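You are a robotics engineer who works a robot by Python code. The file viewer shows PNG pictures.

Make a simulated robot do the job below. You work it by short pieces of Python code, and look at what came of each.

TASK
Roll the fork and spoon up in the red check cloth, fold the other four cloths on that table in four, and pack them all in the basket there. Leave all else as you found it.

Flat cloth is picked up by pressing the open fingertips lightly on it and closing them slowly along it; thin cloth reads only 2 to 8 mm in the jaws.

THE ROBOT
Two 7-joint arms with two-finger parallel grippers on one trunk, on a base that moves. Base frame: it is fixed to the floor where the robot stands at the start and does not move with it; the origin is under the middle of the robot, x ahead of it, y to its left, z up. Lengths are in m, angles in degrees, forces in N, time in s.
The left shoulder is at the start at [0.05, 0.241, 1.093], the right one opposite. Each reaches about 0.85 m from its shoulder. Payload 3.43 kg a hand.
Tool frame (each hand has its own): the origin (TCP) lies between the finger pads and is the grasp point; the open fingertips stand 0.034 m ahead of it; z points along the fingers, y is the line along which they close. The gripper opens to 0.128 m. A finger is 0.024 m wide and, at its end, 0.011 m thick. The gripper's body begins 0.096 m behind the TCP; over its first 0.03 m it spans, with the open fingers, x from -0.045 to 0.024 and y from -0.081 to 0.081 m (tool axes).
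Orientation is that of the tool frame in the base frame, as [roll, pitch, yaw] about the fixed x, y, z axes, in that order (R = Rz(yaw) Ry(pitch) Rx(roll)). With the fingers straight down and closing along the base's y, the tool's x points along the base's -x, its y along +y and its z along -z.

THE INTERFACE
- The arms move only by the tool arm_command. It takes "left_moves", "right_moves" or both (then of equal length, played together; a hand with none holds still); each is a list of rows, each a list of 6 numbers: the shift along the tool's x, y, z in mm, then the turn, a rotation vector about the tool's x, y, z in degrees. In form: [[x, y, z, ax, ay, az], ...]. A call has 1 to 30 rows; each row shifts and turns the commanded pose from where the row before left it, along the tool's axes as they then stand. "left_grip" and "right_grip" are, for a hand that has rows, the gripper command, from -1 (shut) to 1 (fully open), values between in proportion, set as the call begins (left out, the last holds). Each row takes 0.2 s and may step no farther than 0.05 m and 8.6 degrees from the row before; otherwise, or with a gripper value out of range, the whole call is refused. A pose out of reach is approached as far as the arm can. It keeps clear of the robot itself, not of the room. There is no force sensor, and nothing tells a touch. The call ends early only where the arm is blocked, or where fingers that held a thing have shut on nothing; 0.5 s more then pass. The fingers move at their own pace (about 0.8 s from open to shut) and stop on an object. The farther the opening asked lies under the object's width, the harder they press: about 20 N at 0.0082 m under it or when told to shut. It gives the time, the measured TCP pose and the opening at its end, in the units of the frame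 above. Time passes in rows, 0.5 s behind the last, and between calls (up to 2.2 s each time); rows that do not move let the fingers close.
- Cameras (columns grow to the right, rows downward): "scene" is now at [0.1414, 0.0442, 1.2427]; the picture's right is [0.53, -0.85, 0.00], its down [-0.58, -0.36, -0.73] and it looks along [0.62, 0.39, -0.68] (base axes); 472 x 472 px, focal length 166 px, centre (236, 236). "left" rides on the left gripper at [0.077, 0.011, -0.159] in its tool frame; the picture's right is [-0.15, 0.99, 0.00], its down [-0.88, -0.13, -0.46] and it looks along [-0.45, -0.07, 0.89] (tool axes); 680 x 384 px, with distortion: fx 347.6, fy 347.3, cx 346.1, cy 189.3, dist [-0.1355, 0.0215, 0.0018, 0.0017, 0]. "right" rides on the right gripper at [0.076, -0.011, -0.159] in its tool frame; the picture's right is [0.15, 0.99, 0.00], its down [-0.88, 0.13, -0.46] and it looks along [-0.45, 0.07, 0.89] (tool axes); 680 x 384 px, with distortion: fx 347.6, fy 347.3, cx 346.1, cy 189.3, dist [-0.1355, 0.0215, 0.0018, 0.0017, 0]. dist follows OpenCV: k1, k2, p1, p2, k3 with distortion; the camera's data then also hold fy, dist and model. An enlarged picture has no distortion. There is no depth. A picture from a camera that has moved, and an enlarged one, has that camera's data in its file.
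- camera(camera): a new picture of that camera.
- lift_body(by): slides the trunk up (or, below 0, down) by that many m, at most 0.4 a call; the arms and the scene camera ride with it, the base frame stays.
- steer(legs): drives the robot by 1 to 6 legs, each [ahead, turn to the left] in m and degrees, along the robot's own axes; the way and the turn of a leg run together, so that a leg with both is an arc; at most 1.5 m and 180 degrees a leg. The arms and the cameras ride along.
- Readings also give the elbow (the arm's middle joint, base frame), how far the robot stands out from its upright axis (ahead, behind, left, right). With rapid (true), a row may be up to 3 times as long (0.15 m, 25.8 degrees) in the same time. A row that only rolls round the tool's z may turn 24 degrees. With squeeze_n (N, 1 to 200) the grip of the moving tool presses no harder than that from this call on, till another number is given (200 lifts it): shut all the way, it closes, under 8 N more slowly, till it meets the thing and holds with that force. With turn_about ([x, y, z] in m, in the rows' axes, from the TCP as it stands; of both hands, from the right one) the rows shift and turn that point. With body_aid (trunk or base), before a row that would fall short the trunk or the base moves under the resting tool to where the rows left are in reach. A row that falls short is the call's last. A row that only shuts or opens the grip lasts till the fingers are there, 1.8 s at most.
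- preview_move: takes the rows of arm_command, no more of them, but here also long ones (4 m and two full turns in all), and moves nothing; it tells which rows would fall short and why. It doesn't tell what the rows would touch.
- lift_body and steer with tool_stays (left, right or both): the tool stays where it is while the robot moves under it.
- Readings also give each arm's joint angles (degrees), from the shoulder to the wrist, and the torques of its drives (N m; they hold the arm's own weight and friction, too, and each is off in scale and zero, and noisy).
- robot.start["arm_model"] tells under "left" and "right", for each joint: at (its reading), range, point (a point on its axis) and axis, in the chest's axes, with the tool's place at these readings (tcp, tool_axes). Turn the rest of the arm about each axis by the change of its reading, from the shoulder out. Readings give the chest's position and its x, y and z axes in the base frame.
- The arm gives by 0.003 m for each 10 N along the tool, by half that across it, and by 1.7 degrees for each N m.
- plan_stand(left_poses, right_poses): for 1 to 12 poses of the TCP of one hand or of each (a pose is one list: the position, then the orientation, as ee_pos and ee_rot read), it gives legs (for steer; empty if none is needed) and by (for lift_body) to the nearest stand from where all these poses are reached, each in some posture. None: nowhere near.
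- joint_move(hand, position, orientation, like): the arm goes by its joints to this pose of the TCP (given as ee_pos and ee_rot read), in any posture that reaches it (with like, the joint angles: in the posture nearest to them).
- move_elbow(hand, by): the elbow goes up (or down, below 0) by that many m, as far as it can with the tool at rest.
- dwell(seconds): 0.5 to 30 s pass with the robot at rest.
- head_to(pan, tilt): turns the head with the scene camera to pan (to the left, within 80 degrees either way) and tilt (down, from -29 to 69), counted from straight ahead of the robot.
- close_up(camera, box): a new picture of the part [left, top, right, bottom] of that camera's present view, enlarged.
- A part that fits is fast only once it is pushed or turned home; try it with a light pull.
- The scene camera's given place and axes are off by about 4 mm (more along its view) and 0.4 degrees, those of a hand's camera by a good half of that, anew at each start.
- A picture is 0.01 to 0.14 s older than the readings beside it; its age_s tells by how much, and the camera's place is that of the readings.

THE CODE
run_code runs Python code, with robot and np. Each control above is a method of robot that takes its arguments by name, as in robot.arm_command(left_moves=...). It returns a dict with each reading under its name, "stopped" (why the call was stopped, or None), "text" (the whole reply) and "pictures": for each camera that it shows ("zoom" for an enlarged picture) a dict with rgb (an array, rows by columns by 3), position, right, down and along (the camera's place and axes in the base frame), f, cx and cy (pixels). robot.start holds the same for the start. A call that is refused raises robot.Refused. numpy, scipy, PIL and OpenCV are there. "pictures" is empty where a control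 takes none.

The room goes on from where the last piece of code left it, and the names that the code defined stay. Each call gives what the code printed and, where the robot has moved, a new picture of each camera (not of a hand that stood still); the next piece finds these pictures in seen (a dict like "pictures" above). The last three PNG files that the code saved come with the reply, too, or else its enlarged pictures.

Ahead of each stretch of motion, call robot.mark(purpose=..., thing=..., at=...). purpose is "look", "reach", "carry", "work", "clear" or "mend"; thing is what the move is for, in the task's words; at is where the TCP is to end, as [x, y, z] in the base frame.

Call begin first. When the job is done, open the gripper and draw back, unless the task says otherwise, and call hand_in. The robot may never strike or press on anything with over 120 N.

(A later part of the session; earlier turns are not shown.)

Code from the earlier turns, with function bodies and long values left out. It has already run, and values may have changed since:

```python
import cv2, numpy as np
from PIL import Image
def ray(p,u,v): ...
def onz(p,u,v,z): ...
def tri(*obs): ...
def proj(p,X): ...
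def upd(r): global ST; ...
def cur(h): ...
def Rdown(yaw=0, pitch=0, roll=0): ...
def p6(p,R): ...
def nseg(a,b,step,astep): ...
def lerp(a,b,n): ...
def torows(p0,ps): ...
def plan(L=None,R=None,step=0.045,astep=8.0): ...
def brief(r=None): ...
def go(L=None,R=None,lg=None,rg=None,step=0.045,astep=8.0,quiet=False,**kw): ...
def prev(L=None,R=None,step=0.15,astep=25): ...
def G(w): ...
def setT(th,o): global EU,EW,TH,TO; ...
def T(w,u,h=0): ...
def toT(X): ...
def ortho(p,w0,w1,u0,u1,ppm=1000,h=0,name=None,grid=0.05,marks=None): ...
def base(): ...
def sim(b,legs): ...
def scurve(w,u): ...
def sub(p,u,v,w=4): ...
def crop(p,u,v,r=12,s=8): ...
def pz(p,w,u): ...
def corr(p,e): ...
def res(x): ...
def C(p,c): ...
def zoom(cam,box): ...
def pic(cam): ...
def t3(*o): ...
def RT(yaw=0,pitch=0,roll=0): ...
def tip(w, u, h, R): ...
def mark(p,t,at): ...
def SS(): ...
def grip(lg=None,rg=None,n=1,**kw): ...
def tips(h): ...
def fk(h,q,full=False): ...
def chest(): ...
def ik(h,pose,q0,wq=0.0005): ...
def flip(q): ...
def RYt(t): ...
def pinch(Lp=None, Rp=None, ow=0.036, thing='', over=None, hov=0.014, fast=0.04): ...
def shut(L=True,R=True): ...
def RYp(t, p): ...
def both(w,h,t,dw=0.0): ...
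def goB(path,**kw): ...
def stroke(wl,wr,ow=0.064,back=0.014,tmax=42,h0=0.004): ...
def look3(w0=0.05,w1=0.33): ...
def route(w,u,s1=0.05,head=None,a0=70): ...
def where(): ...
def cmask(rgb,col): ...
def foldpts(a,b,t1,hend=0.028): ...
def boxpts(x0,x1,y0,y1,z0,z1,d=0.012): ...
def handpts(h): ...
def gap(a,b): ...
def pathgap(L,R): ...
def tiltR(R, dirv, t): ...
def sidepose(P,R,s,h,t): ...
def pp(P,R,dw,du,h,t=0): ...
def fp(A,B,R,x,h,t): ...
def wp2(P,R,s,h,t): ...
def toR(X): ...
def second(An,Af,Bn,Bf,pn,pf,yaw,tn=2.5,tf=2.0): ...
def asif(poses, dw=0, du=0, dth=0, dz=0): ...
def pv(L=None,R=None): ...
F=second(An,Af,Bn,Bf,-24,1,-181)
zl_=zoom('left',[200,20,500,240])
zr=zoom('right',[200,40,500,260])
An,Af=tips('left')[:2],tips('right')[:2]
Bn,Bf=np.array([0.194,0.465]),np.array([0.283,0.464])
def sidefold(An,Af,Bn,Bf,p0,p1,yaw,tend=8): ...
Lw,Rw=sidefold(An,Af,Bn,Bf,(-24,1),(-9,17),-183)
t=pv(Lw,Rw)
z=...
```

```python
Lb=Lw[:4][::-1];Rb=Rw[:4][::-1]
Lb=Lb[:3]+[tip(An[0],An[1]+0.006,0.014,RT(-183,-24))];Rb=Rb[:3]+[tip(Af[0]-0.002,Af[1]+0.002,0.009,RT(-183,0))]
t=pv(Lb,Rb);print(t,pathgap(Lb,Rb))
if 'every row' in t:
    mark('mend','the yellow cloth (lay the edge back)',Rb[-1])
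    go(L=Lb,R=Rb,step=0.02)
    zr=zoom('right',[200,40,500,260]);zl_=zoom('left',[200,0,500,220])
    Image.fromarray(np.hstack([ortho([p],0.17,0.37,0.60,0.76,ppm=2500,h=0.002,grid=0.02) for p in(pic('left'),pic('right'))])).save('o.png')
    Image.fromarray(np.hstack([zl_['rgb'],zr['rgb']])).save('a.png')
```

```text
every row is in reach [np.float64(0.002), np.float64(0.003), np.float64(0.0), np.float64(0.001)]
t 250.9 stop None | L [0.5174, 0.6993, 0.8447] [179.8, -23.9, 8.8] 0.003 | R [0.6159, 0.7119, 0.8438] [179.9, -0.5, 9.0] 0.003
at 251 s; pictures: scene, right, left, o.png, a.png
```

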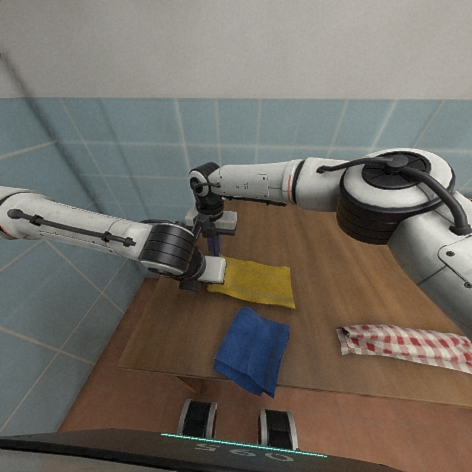

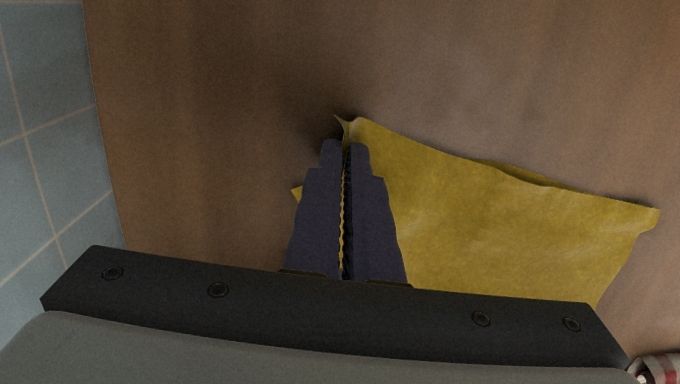

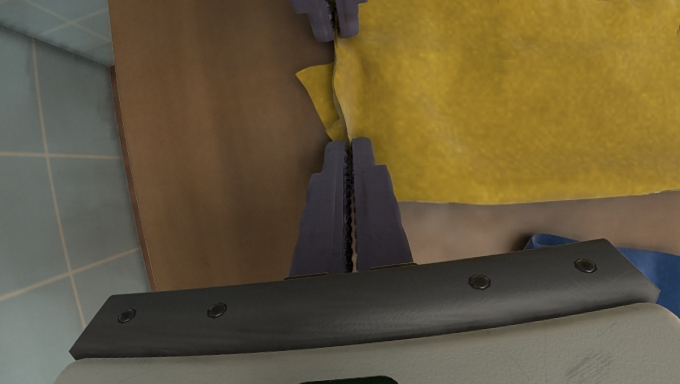

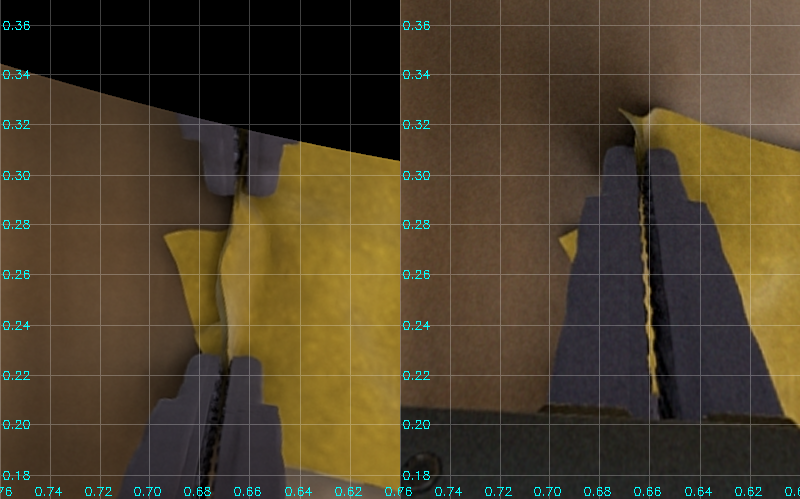

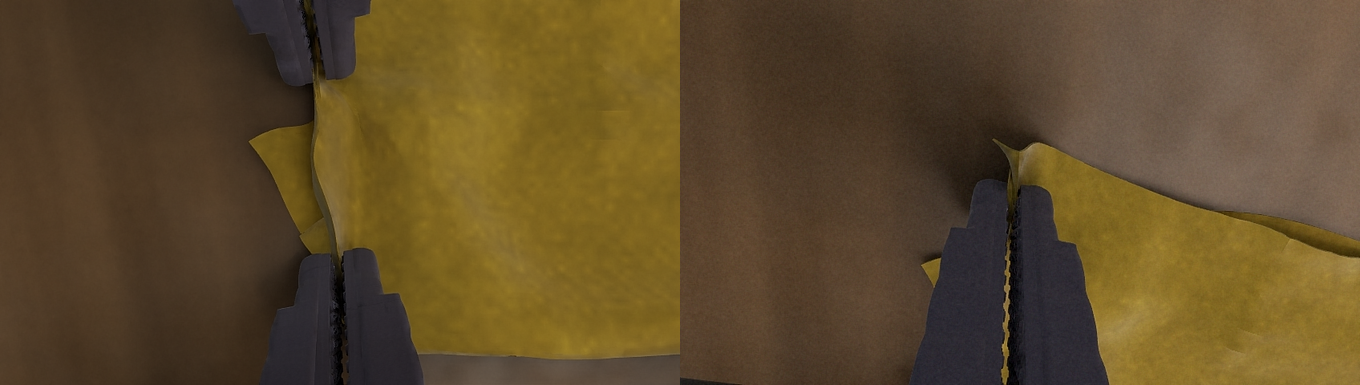

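```python
a=tips('left');b=tips('right')
RNx=RT(-183,-36);dv=np.array([-0.03,-1.0])
Rw4=tiltR(RT(-181,0),-dv,4)
Lw=[tip(a[0],a[1],0.014,RT(-183,-27)),tip(a[0]-0.002,a[1],0.015,RT(-183,-32)),tip(a[0]-0.004,a[1],0.016,RNx)]
Rw=[tip(b[0],b[1],0.011,RT(-182,0)),tip(b[0]-0.004,b[1]-0.003,0.030,RT(-181,0)),tip(0.272,0.655,0.030,Rw4)]
t=pv(Lw,Rw+[tip(0.270,0.655,0.002,Rw4)]);print(t,pathgap(Lw,Rw+[tip(0.270,0.655,0.002,Rw4)]))
if 'every row' in t:
    mark('mend','the far left corner of the yellow cloth',Rw[-1])
    go(L=Lw,R=Rw,rg=G(0.05),step=[0.01,0.012,0.018])
    zr=zoom('right',[200,40,500,260]);zl_=zoom('left',[200,0,500,220])
    Image.fromarray(np.hstack([ortho([p],0.17,0.37,0.60,0.76,ppm=2500,h=0.002,grid=0.02) for p in(pic('left'),pic('right'))])).save('o.png')
    Image.fromarray(np.hstack([zl_['rgb'],zr['rgb']])).save('a.png')
```

```text
every row is in reach [np.float64(0.005), np.float64(0.005), np.float64(0.009), np.float64(0.007)]
t 252.3 stop None | L [0.5075, 0.6973, 0.8451] [179.5, -36.1, 9.1] 0.003 | R [0.5881, 0.6987, 0.8646] [176.1, 0.1, 10.7] 0.0505
at 252 s; pictures: scene, right, left, o.png, a.png
```

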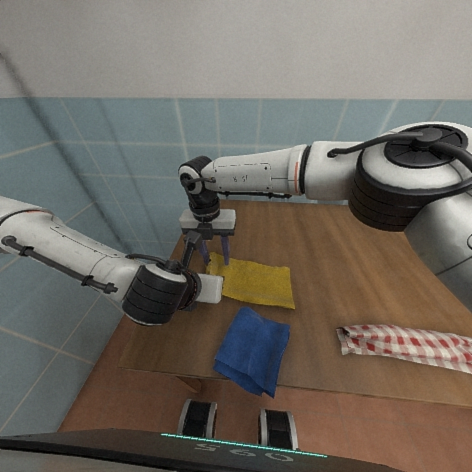

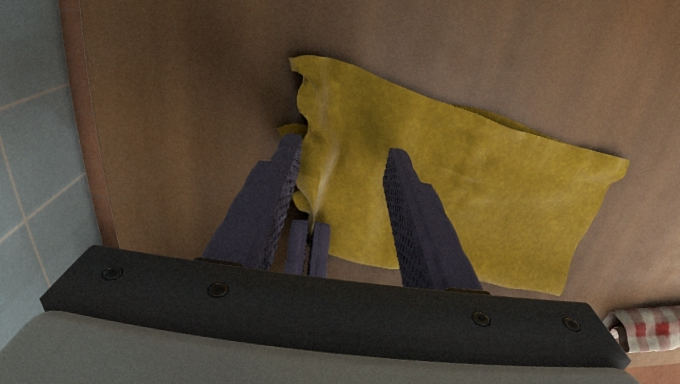

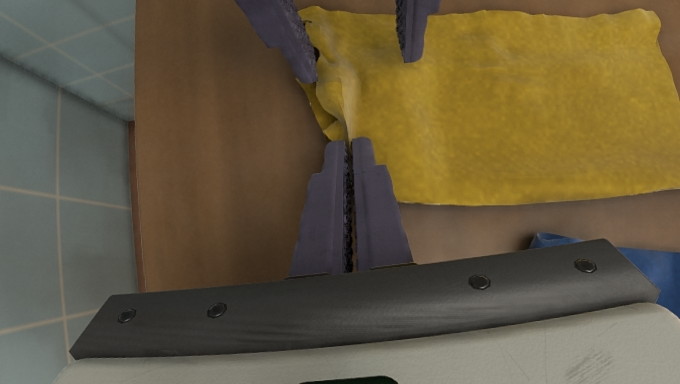

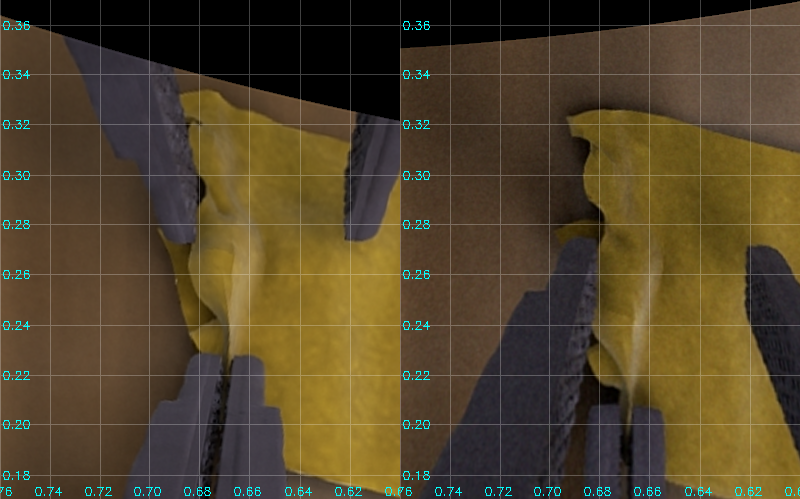

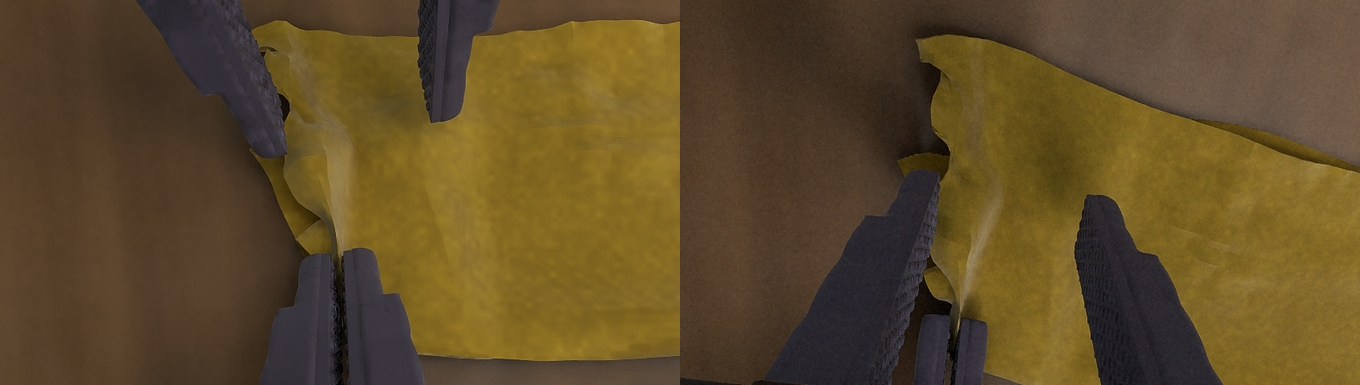

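```python
Rw=[tip(0.271,0.658,0.012,Rw4),tip(0.271,0.658,0.0012,Rw4)]
end=tip(0.312,0.656,0.0012,Rw4)
t=pv(None,Rw+[end]);print(t)
if 'every row' in t:
    mark('mend','the far left corner of the yellow cloth',end)
    go(R=Rw+[end],step=[0.012,0.006,0.007])
    print(tips('right'))
    zr=zoom('right',[200,40,500,260]);zl_=zoom('left',[200,0,500,220])
    Image.fromarray(np.hstack([ortho([p],0.17,0.37,0.60,0.76,ppm=2500,h=0.002,grid=0.02) for p in(pic('left'),pic('right'))])).save('o.png')
    Image.fromarray(np.hstack([zl_['rgb'],zr['rgb']])).save('a.png')
```

```text
every row is in reach
t 255.2 stop None | L [0.5071, 0.6974, 0.8451] [179.5, -36.2, 9.1] 0.003 | R [0.6256, 0.7093, 0.8374] [176.0, 0.4, 10.9] 0.0503
[0.3102 0.6573 0.003 ]
at 255 s; pictures: scene, right, o.png, a.png
```

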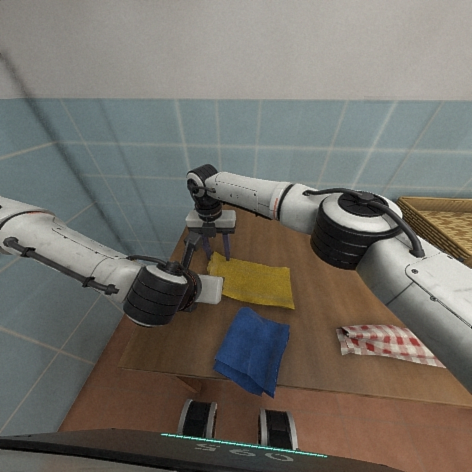

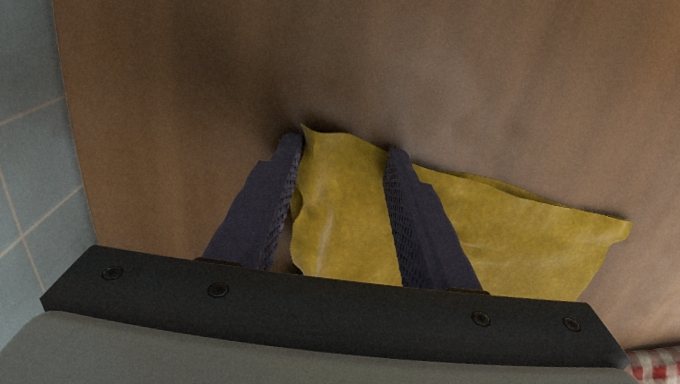

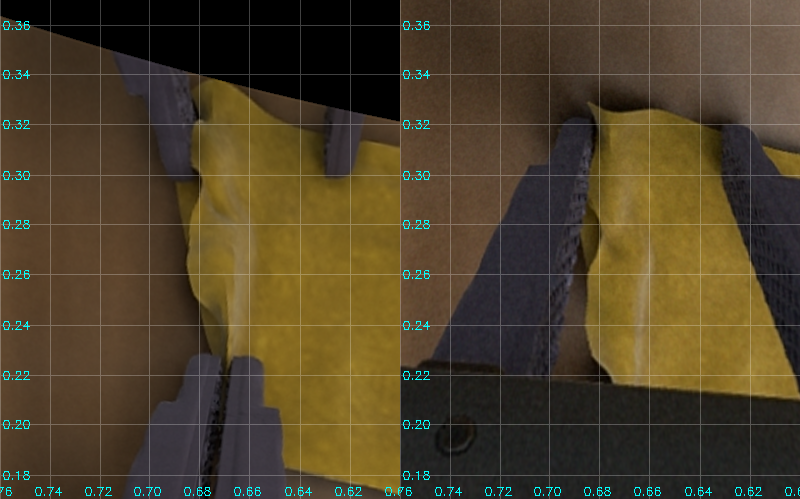

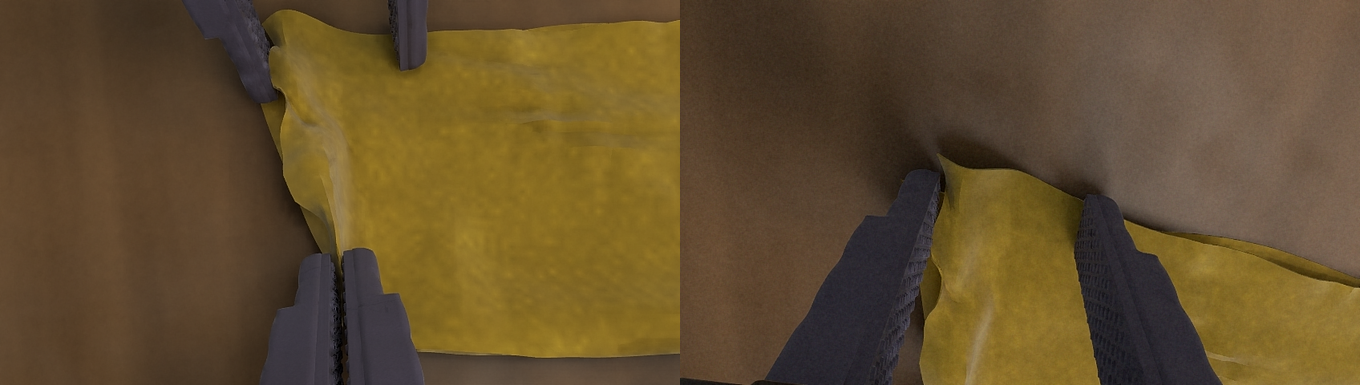

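```python
dv=np.array([-0.17,-0.985])
Rc=tiltR(RT(-190,0),-dv,1.4)
P=tip(0.305,0.658,-0.0002,Rc)
mark('mend','the far left corner of the yellow cloth',P)
go(R=[P],L=[tip(0.212,0.672,0.014,RT(-183,-26))],astep=4)
print(tips('right'))
grip(rg=-1,squeeze_n=7.8)
zr=zoom('right',[260,80,440,200]);zl_=zoom('left',[250,0,430,160])
Image.fromarray(np.hstack([zl_['rgb'],zr['rgb']])).save('a.png')
```

```text
t 256.3 stop None | L [0.5121, 0.6992, 0.8446] [-179.7, -25.9, 8.8] 0.003 | R [0.6214, 0.7075, 0.8356] [178.7, -0.1, 2.1] 0.0502
[0.3059 0.658  0.0011]
t 259.1 stop None | L [0.5118, 0.6987, 0.8449] [-179.7, -25.9, 8.7] 0.003 | R [0.6219, 0.7067, 0.8355] [178.7, -0.2, 1.7] 0.0122
at 259 s; pictures: scene, right, left, a.png
```

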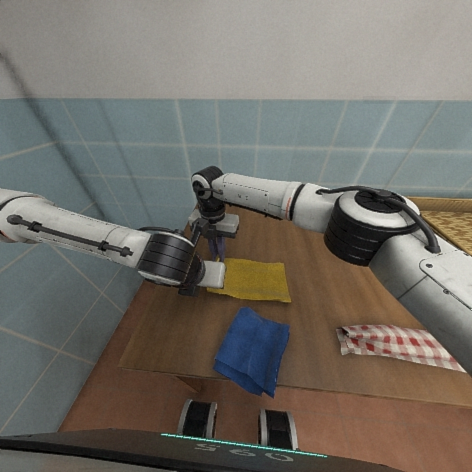

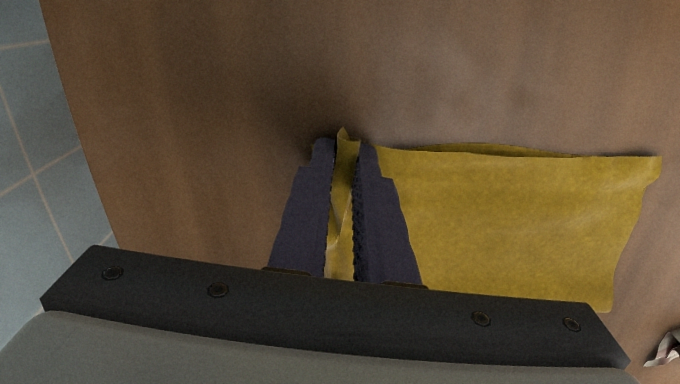

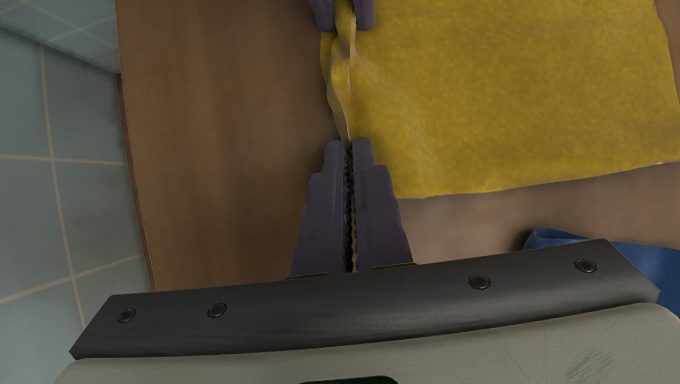

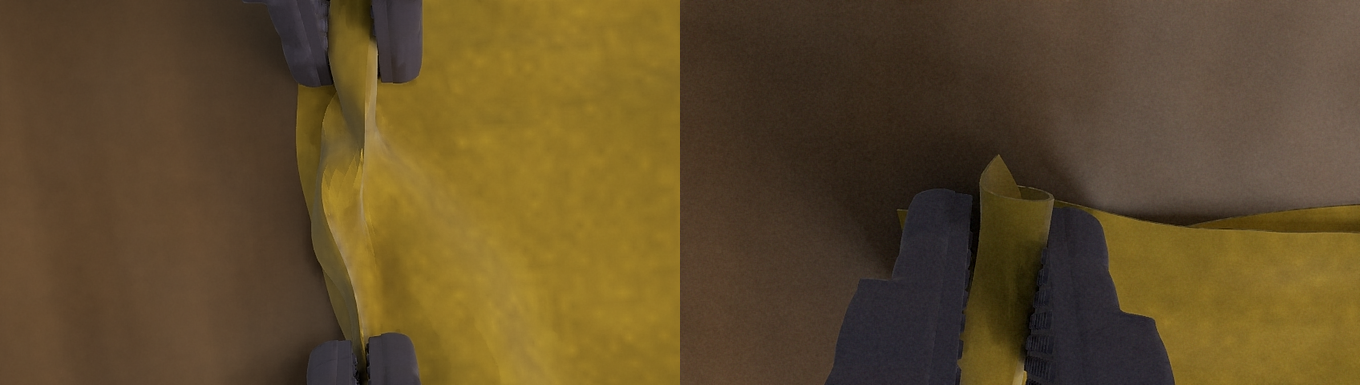

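```python
grip(rg=-1,squeeze_n=20)
z=zoom('scene',[190,220,320,350]);ortho([z],0.14,0.36,0.36,0.76,ppm=2000,h=0.003,grid=0.02,name='o.png')
An,Af=tips('left')[:2],tips('right')[:2];print(An,Af)
Bn,Bf=np.array([0.192,0.487]),np.array([0.283,0.495]);dv=np.array([-0.1,-1.0])
Lw,Rw=sidefold(An,Af,Bn,Bf,(-26,0),(-10,17),-185)
t=pv(Lw,Rw);print(t,pathgap(Lw,Rw))
if 'every row' in t:
    mark('work','fold the yellow cloth in four',Rw[-1])
    go(L=Lw[:3],R=Rw[:3],step=[0.005,0.012,0.018])
    z=zoom('scene',[190,220,320,350]);Image.fromarray(z['rgb']).save('a.png')
```

```text
t 260.3 stop None | L [0.5119, 0.6987, 0.8449] [-179.7, -25.9, 8.7] 0.003 | R [0.6219, 0.7066, 0.8355] [178.7, -0.2, 2.0] 0.0108
[0.2118 0.672 ] [0.3063 0.657 ]
every row is in reach [np.float64(0.004), np.float64(0.008), np.float64(0.007), np.float64(0.005), np.float64(0.004), np.float64(0.004), np.float64(0.003), np.float64(0.001)]
t 262.2 stop None | L [0.5197, 0.6464, 0.8887] [-177.4, -21.5, 6.0] 0.003 | R [0.6277, 0.6594, 0.8841] [-178.0, 4.7, 7.0] 0.0108
at 262 s; pictures: scene, right, left, o.png, a.png
```

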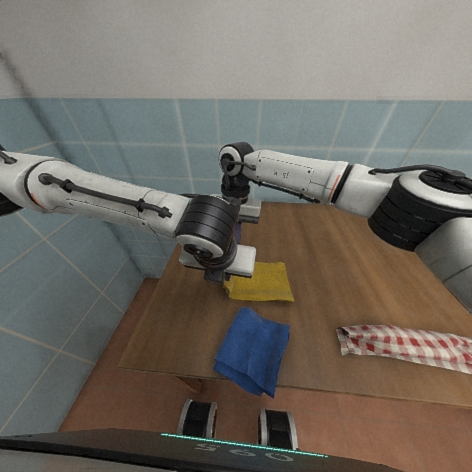

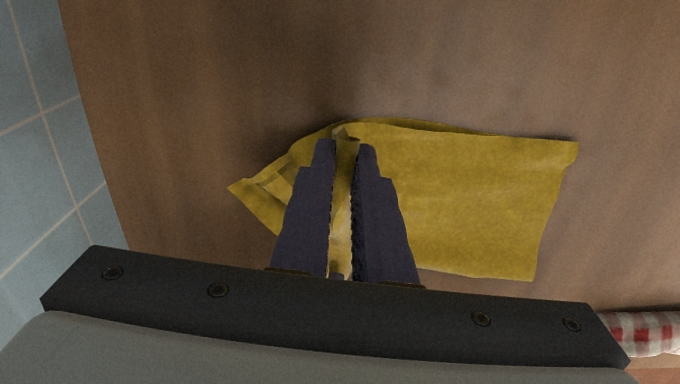

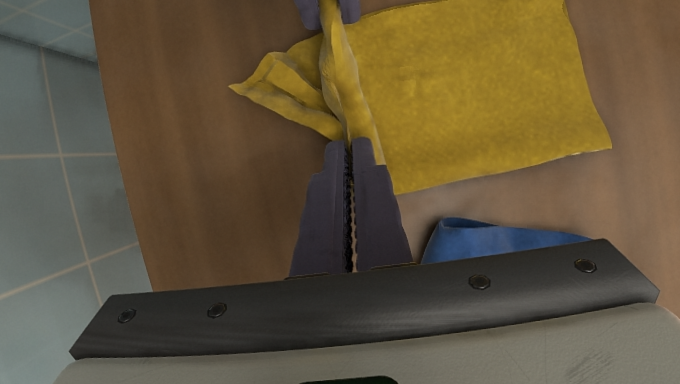

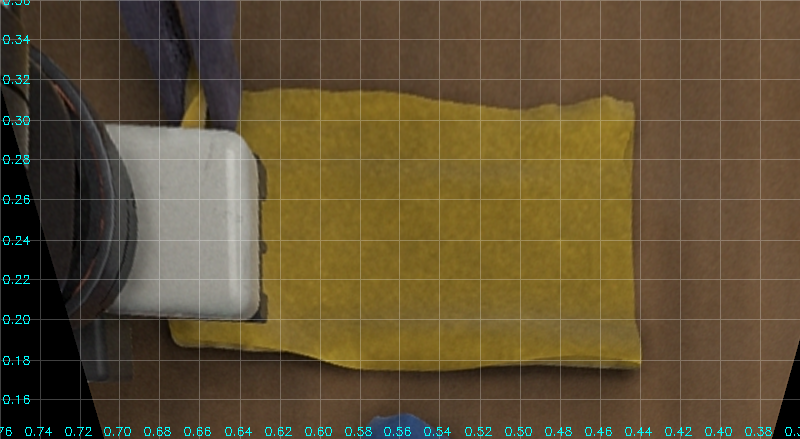

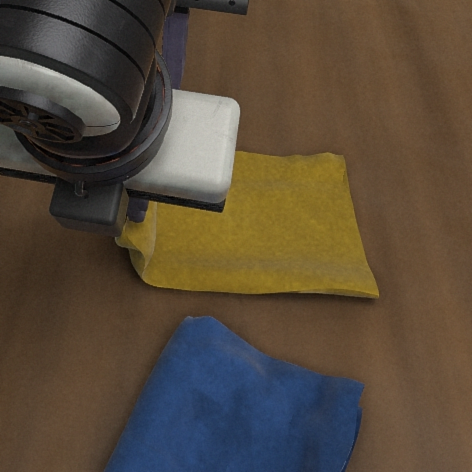

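```python
Lw2=[Lw[3],Lw[4],tip(0.198,0.545,0.058,tiltR(RT(-185,-14),dv,6)),tip(0.197,0.530,0.046,tiltR(RT(-185,-14),dv,6)),tip(0.197,0.528,0.044,tiltR(RT(-185,-14),dv,6))]
Rw2=[Rw[3],Rw[4],Rw[5],Rw[6],Rw[7]]
t=pv(Lw2,Rw2);print(t,pathgap(Lw2,Rw2))
if 'every row' in t:
    mark('work','fold the yellow cloth in four (inner layer)',Rw2[-1])
    go(L=Lw2,R=Rw2,step=0.018)
    b=tips('right')
    go(R=[tip(b[0],b[1],0.018,tiltR(RT(-185,17),dv,4)),tip(b[0],b[1]+0.002,0.02,RT(-185,17))],rg=G(0.064))
    z=zoom('scene',[190,220,320,350]);zr=zoom('right',[150,20,500,280]);zl_=zoom('left',[130,0,500,260])
```

```text
every row is in reach [np.float64(0.005), np.float64(0.004), np.float64(0.004), np.float64(0.007), np.float64(0.017)]
t 265.7 stop None | L [0.5336, 0.5533, 0.8767] [-174.2, -14.2, 5.2] 0.003 | R [0.6431, 0.5396, 0.8501] [-171.5, 16.5, 9.1] 0.0108
t 266.7 stop None | L [0.5336, 0.5534, 0.8768] [-174.3, -14.2, 5.2] 0.003 | R [0.6423, 0.5463, 0.8534] [179.8, 17.2, 6.9] 0.0636
at 267 s; pictures: scene, right, left, 435_zoom.png, 436_zoom.png, 437_zoom.png
```

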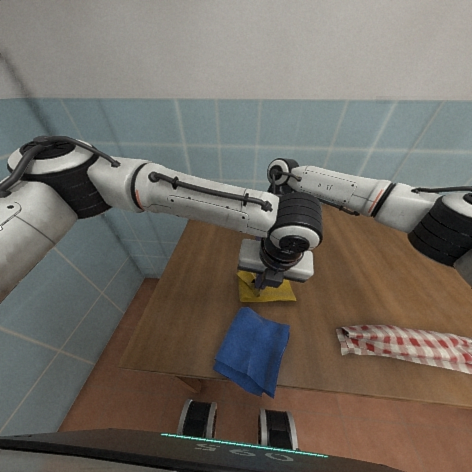

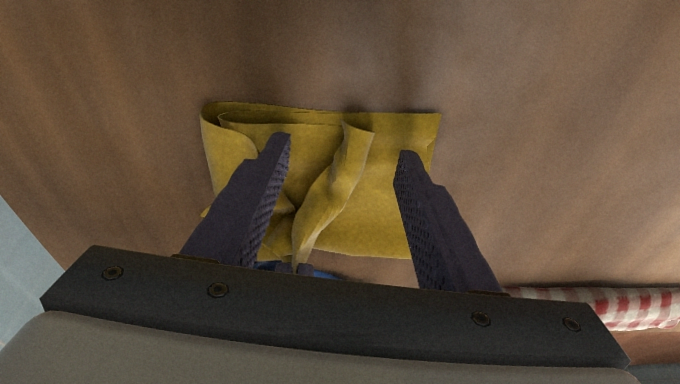

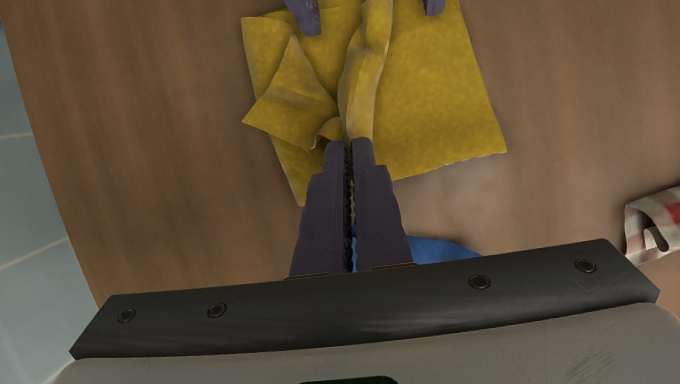

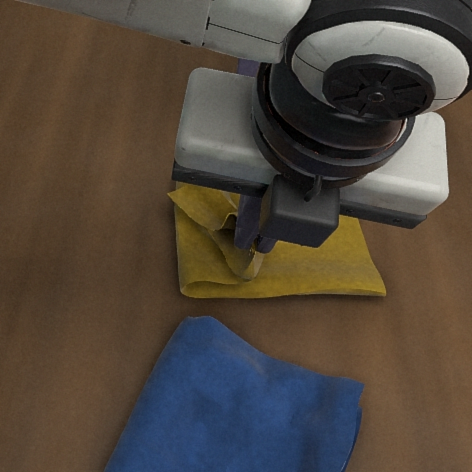

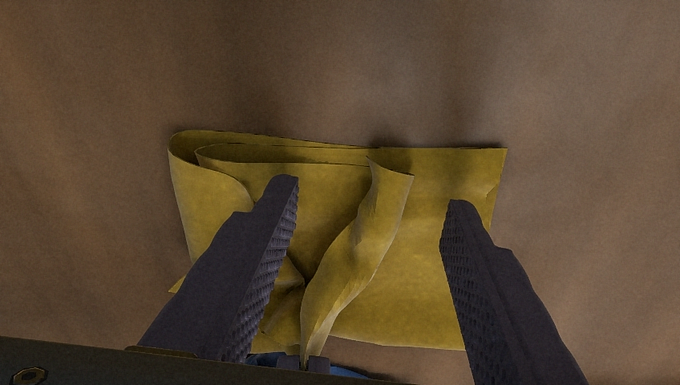

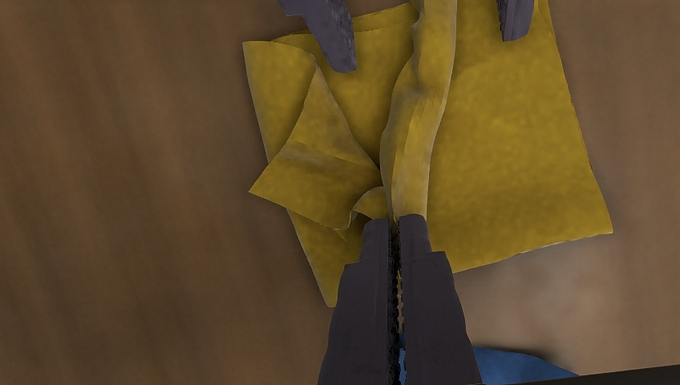

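```python
brief()
print(tips('left'),tips('right'),base())
ps=pic('scene');pl=pic('left');pr=pic('right')
from PIL import Image
Image.fromarray(pl['rgb']).resize((1360,768)).save('a_l.png')
Image.fromarray(pr['rgb']).resize((1360,768)).save('a_r.png')
Image.fromarray(ps['rgb']).resize((944,944)).save('a_s.png')
```

```text
t 266.7 stop None | L [0.5336, 0.5534, 0.8768] [-174.3, -14.2, 5.2] 0.003 | R [0.6423, 0.5463, 0.8534] [179.8, 17.2, 6.9] 0.0636
[0.1971 0.5283 0.0435] [0.2833 0.4974 0.0204] [ 0.1368  0.5126 11.9   ]
at 267 s; pictures: a_l.png, a_r.png, a_s.png
```

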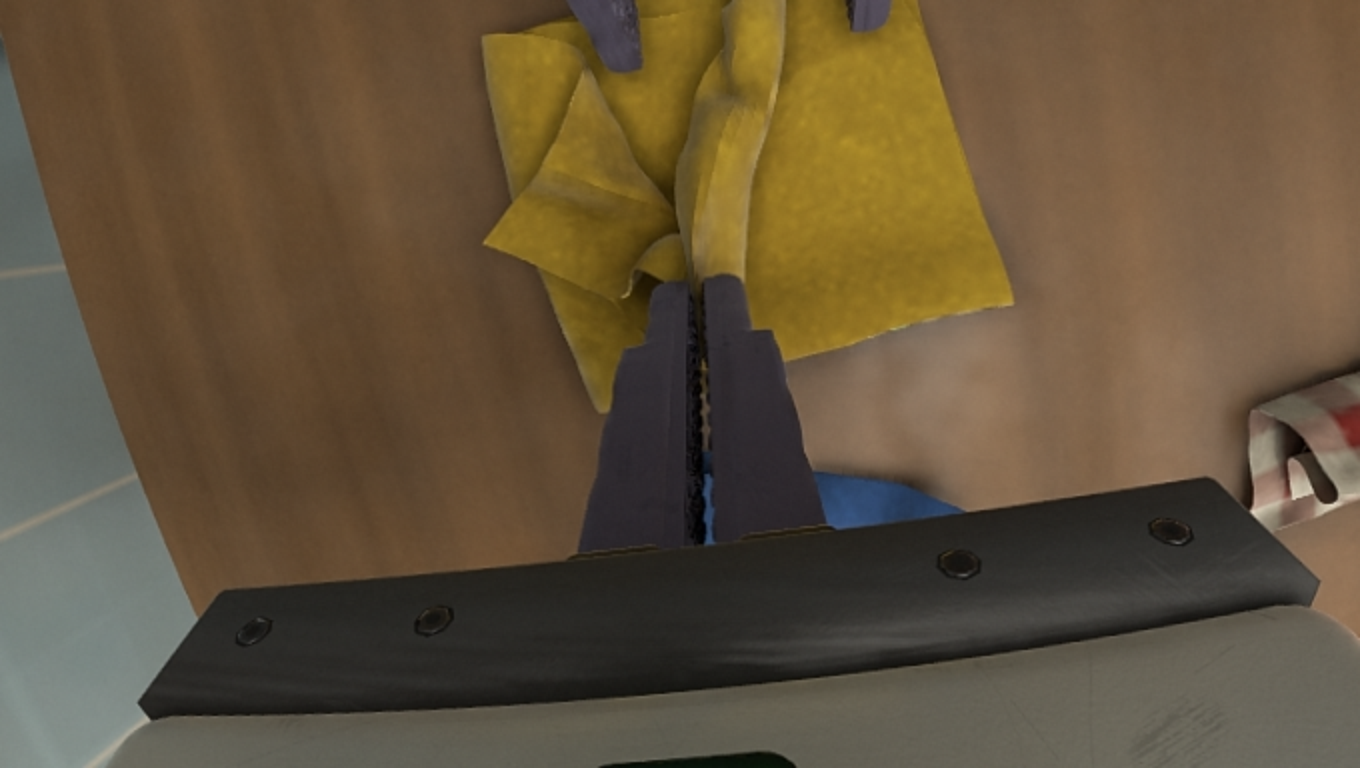

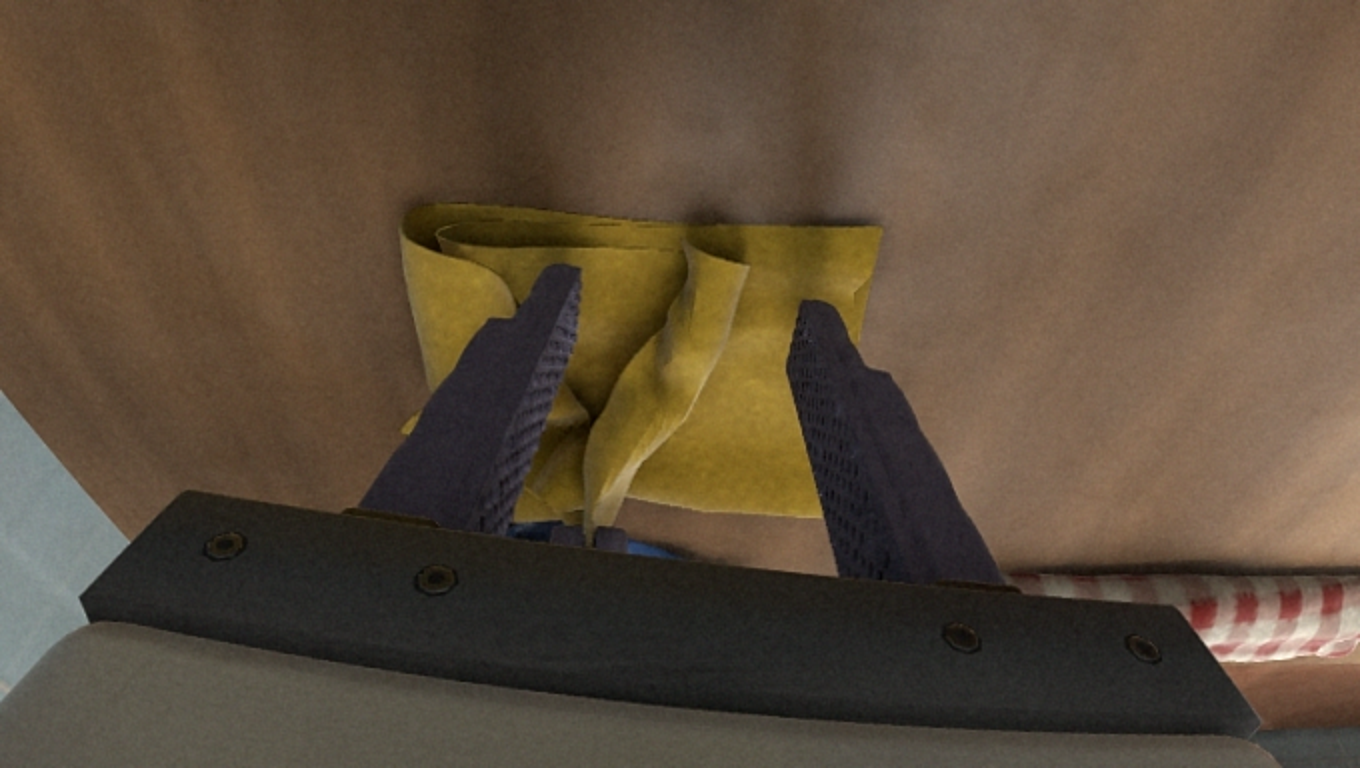

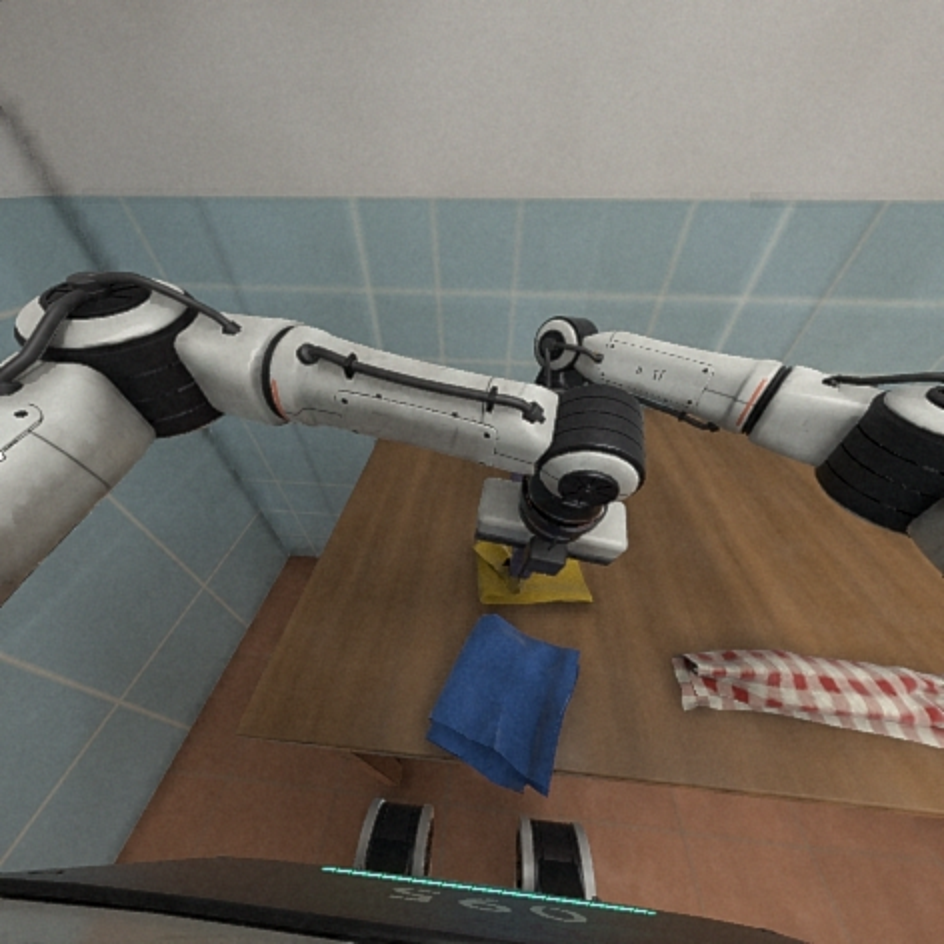

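```python
zl=zoom('left',[220,0,400,180]);zr=zoom('right',[180,90,390,300]);zs=zoom('scene',[225,250,305,330])
for n,z in (('z_l.png',zl),('z_r.png',zr),('z_s.png',zs)):
    print(z['rgb'].shape);Image.fromarray(z['rgb']).save(n)
print(t3((pl,242,121.5),(pr,201,217),(ps,237,272)))
print(t3((pl,242,121.5),(pr,201,217)))
print(t3((pl,292,34),(ps,250,270)))
```

```text
(385, 680, 3)
(385, 680, 3)
(472, 472, 3)
(array([0.2361, 0.5916, 0.0354]), [0.0025, 0.0012, 0.002])
(array([0.234, 0.593, 0.032]), [0.0005, 0.0005])
(array([ 0.2887,  0.5544, -0.0159]), [0.0028, 0.0028])
at 267 s; pictures: z_l.png, z_r.png, z_s.png
```

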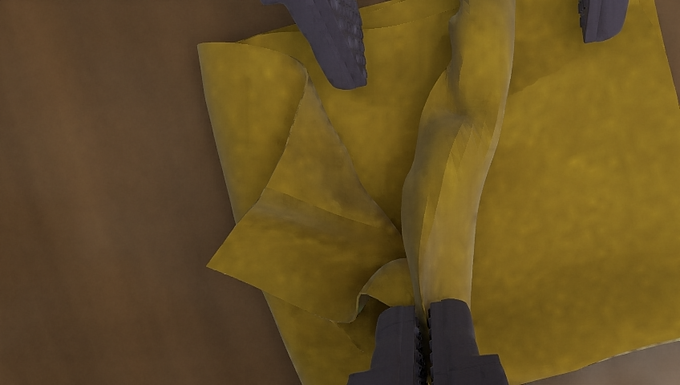

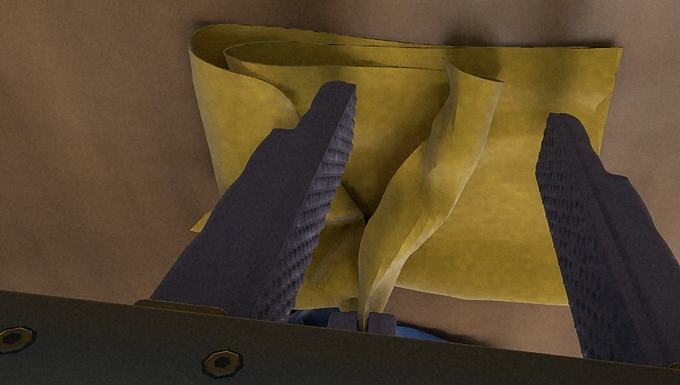

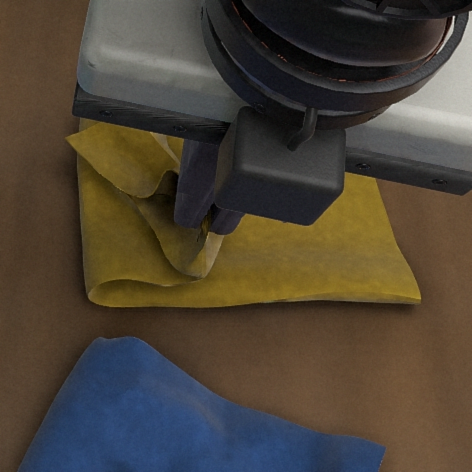

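```python
# flap points
print('T corner',t3((zl,462,8),(zr,443,58)))
print('flap far start',t3((zl,305,68),(zr,297,105)))
print('edge kink',t3((zl,350,322),(zs,137,197)))
print('edge kink2',t3((zl,360,295),(zs,158,192)))
print('loop far',t3((zl,198,43),(zr,190,45)))
print('O',t3((zl,207,266),(zr,191,230),(zs,66,138)))
print('near loop',t3((zs,88,295),(pl,300,206)))
```

```text
T corner (array([ 0.2958,  0.4995, -0.0046]), [0.0025, 0.0025])
flap far start (array([0.2864, 0.5498, 0.0162]), [0.001, 0.001])
edge kink (array([0.207 , 0.5552, 0.028 ]), [0.0032, 0.0032])
edge kink2 (array([0.2136, 0.5477, 0.0254]), [0.0004, 0.0004])
loop far (array([0.3045, 0.5837, 0.0116]), [0.001, 0.001])
O (array([0.2348, 0.5935, 0.0323]), [0.0014, 0.0006, 0.0009])
near loop (array([0.1662, 0.577 , 0.0113]), [0.0012, 0.0012])
at 267 s; pictures: none, as the robot has not moved
```

```python
Rr=RT(-185,17);RO=RT(-163,24)
Lh=[cur('left')]
path=[tip(0.285,0.492,0.0105,Rr),tip(0.292,0.415,0.0105,Rr),tip(0.29,0.425,0.045,Rr),tip(0.275,0.52,0.058,RT(-172,21)),tip(0.252,0.569,0.048,RO)]
print(pathgap(Lh,path+[tip(0.2425,0.573,0.0205,RO)]))
print(pv(R=path+[tip(0.2425,0.573,0.0205,RO)]))
for y,p in((-163,24),(-163,28),(-170,24),(-175,24),(-155,28)):
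    print(y,p,gap(cur('left'),tip(0.2425,0.573,0.0205,RT(y,p))))
```

```text
[np.float64(0.023), np.float64(0.028), np.float64(0.034), np.float64(0.015), np.float64(0.014), np.float64(0.028)]
every row is in reach
-163 24 0.03020731273293904
-163 28 0.031127565122078125
-170 24 0.029364567460432586
-175 24 0.02881764857518335
-155 28 0.030943715515201267
at 267 s; pictures: scene
```

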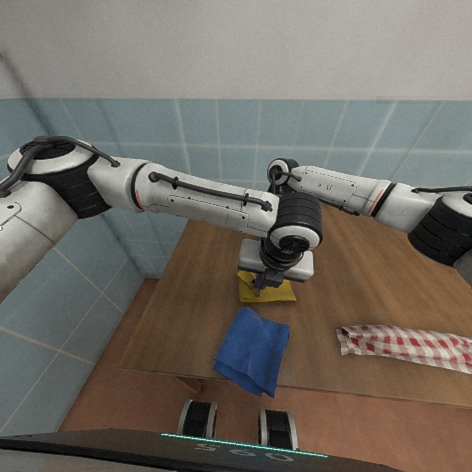

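```python
print(tips('left'), tips('right'))
RO=RT(-163,21)
path=[tip(0.285,0.492,0.0105,Rr),tip(0.292,0.415,0.0105,Rr),tip(0.29,0.425,0.045,Rr),tip(0.275,0.52,0.058,RT(-172,20)),tip(0.254,0.569,0.05,RO)]
print(pathgap([cur('left')],path))
mark('work','yellow cloth',path[1])
go(R=path[:2],step=[0.01,0.02],quiet=True)
mark('reach','yellow cloth',path[-1])
go(R=path[2:],step=0.04)
pl=pic('left');pr=pic('right')
Image.fromarray(pl['rgb']).resize((1360,768)).save('a_l.png')
Image.fromarray(pr['rgb']).resize((1360,768)).save('a_r.png')
```

```text
[0.1971 0.5283 0.0435] [0.2833 0.4974 0.0204]
[np.float64(0.023), np.float64(0.028), np.float64(0.034), np.float64(0.012), np.float64(0.009)]
t 270.1 stop None | L [0.5337, 0.5531, 0.8768] [-174.2, -14.2, 5.2] 0.003 | R [0.5991, 0.6144, 0.8821] [179.9, 20.9, 28.9] 0.0636
at 270 s; pictures: scene, right, a_l.png, a_r.png
```

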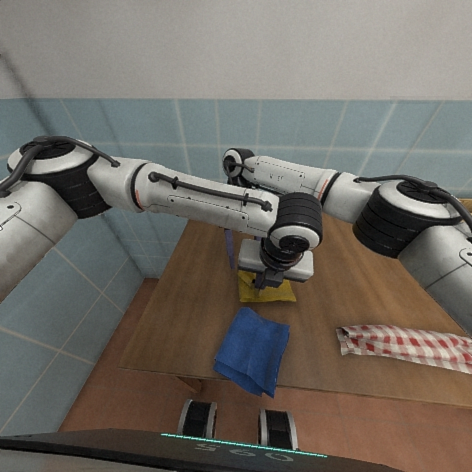

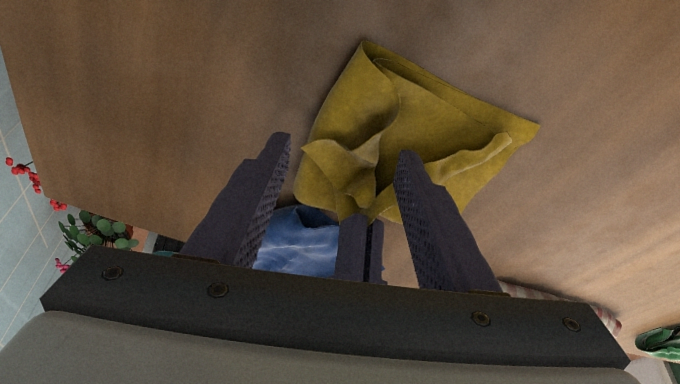

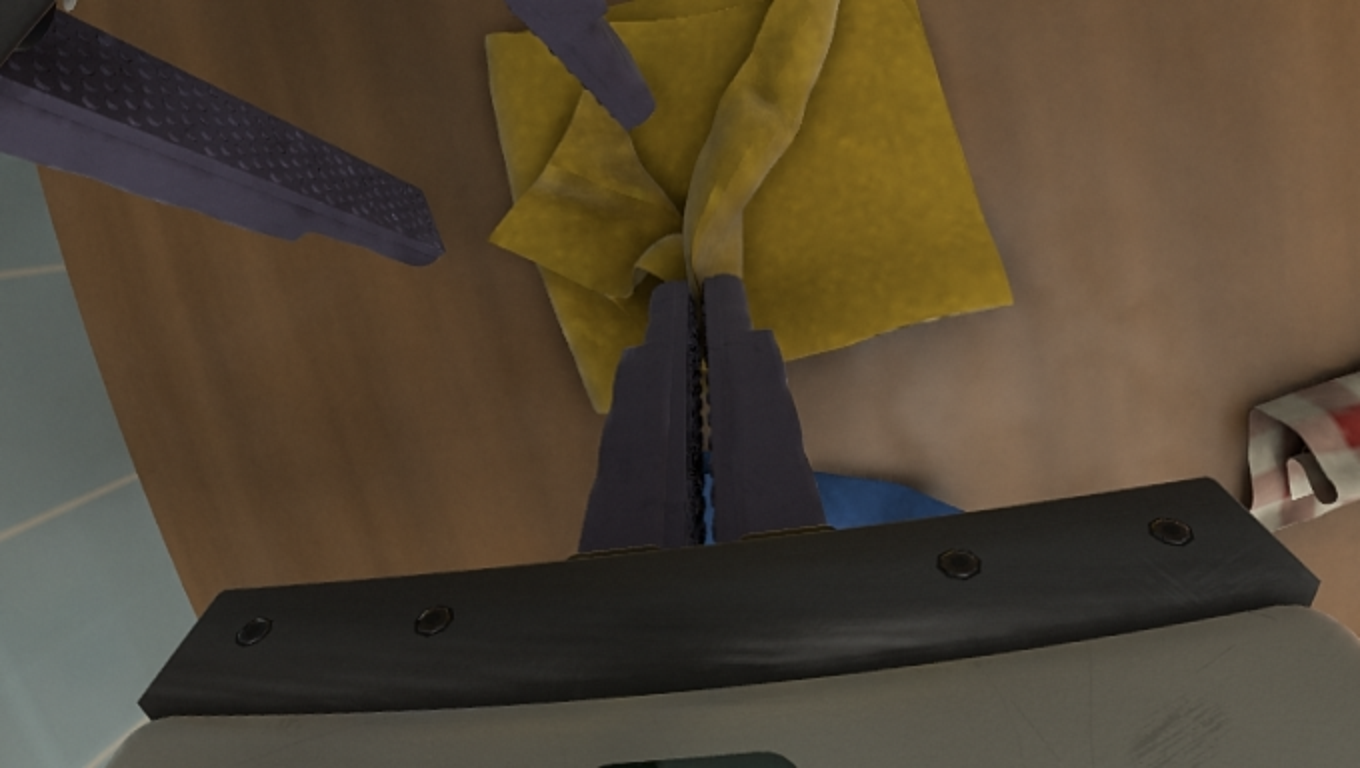

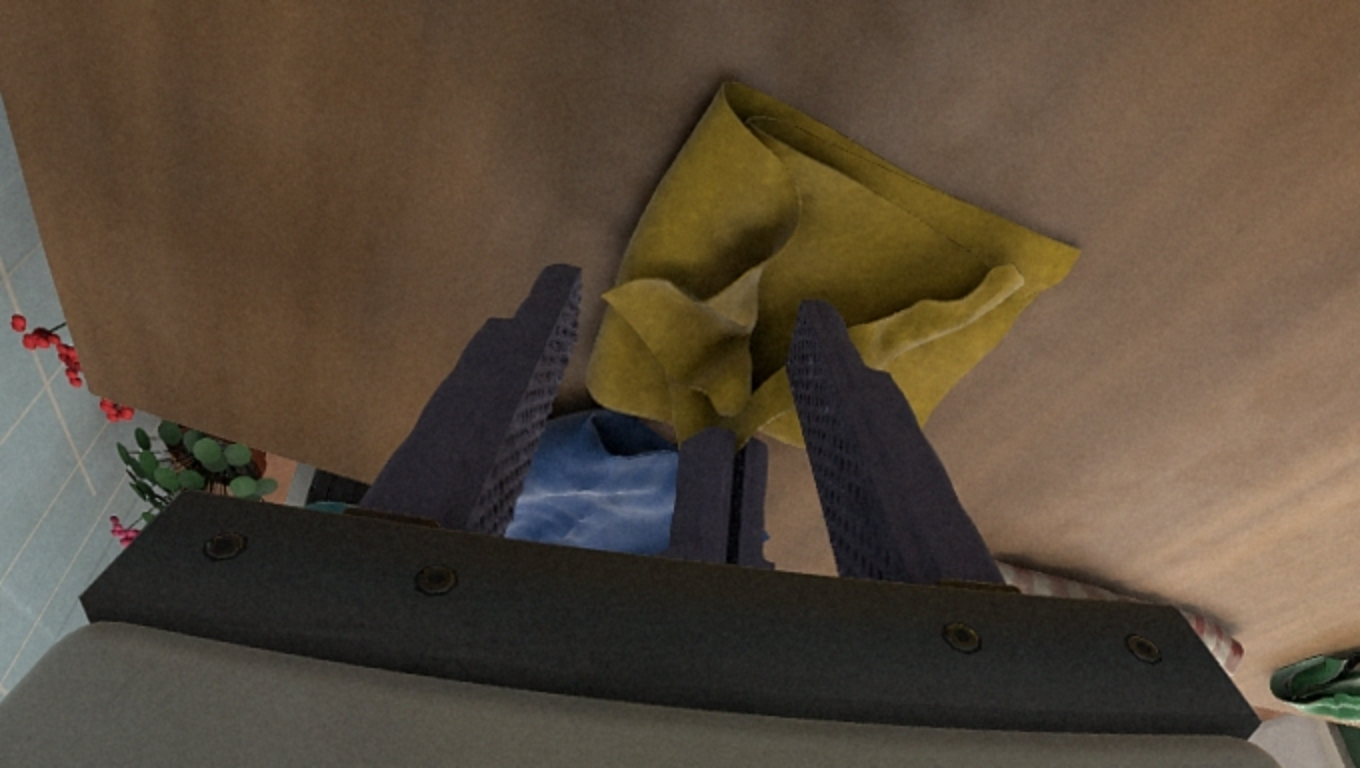

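```python
O,e=t3((pl,245,120),(pr,301,148));print(O,e)
c=np.array([O[0]+0.007,O[1]-0.020])
P=tip(c[0],c[1],0.0205,RO)
print(pathgap([cur('left')],[P]))
mark('reach','yellow cloth',P)
go(R=[P],step=0.015,quiet=True)
grip(None,-1,squeeze_n=7)
pl=pic('left');pr=pic('right')
Image.fromarray(pl['rgb']).resize((1360,768)).save('a_l.png')
Image.fromarray(pr['rgb']).resize((1360,768)).save('a_r.png')
```

```text
[0.2341 0.5911 0.0309] [0.0008, 0.0008]
[np.float64(0.028)]
t 276.1 stop None | L [0.5336, 0.5533, 0.8768] [-174.3, -14.2, 5.2] 0.003 | R [0.587, 0.6146, 0.853] [179.9, 20.8, 28.3] 0.0021
at 276 s; pictures: scene, right, a_l.png, a_r.png
```

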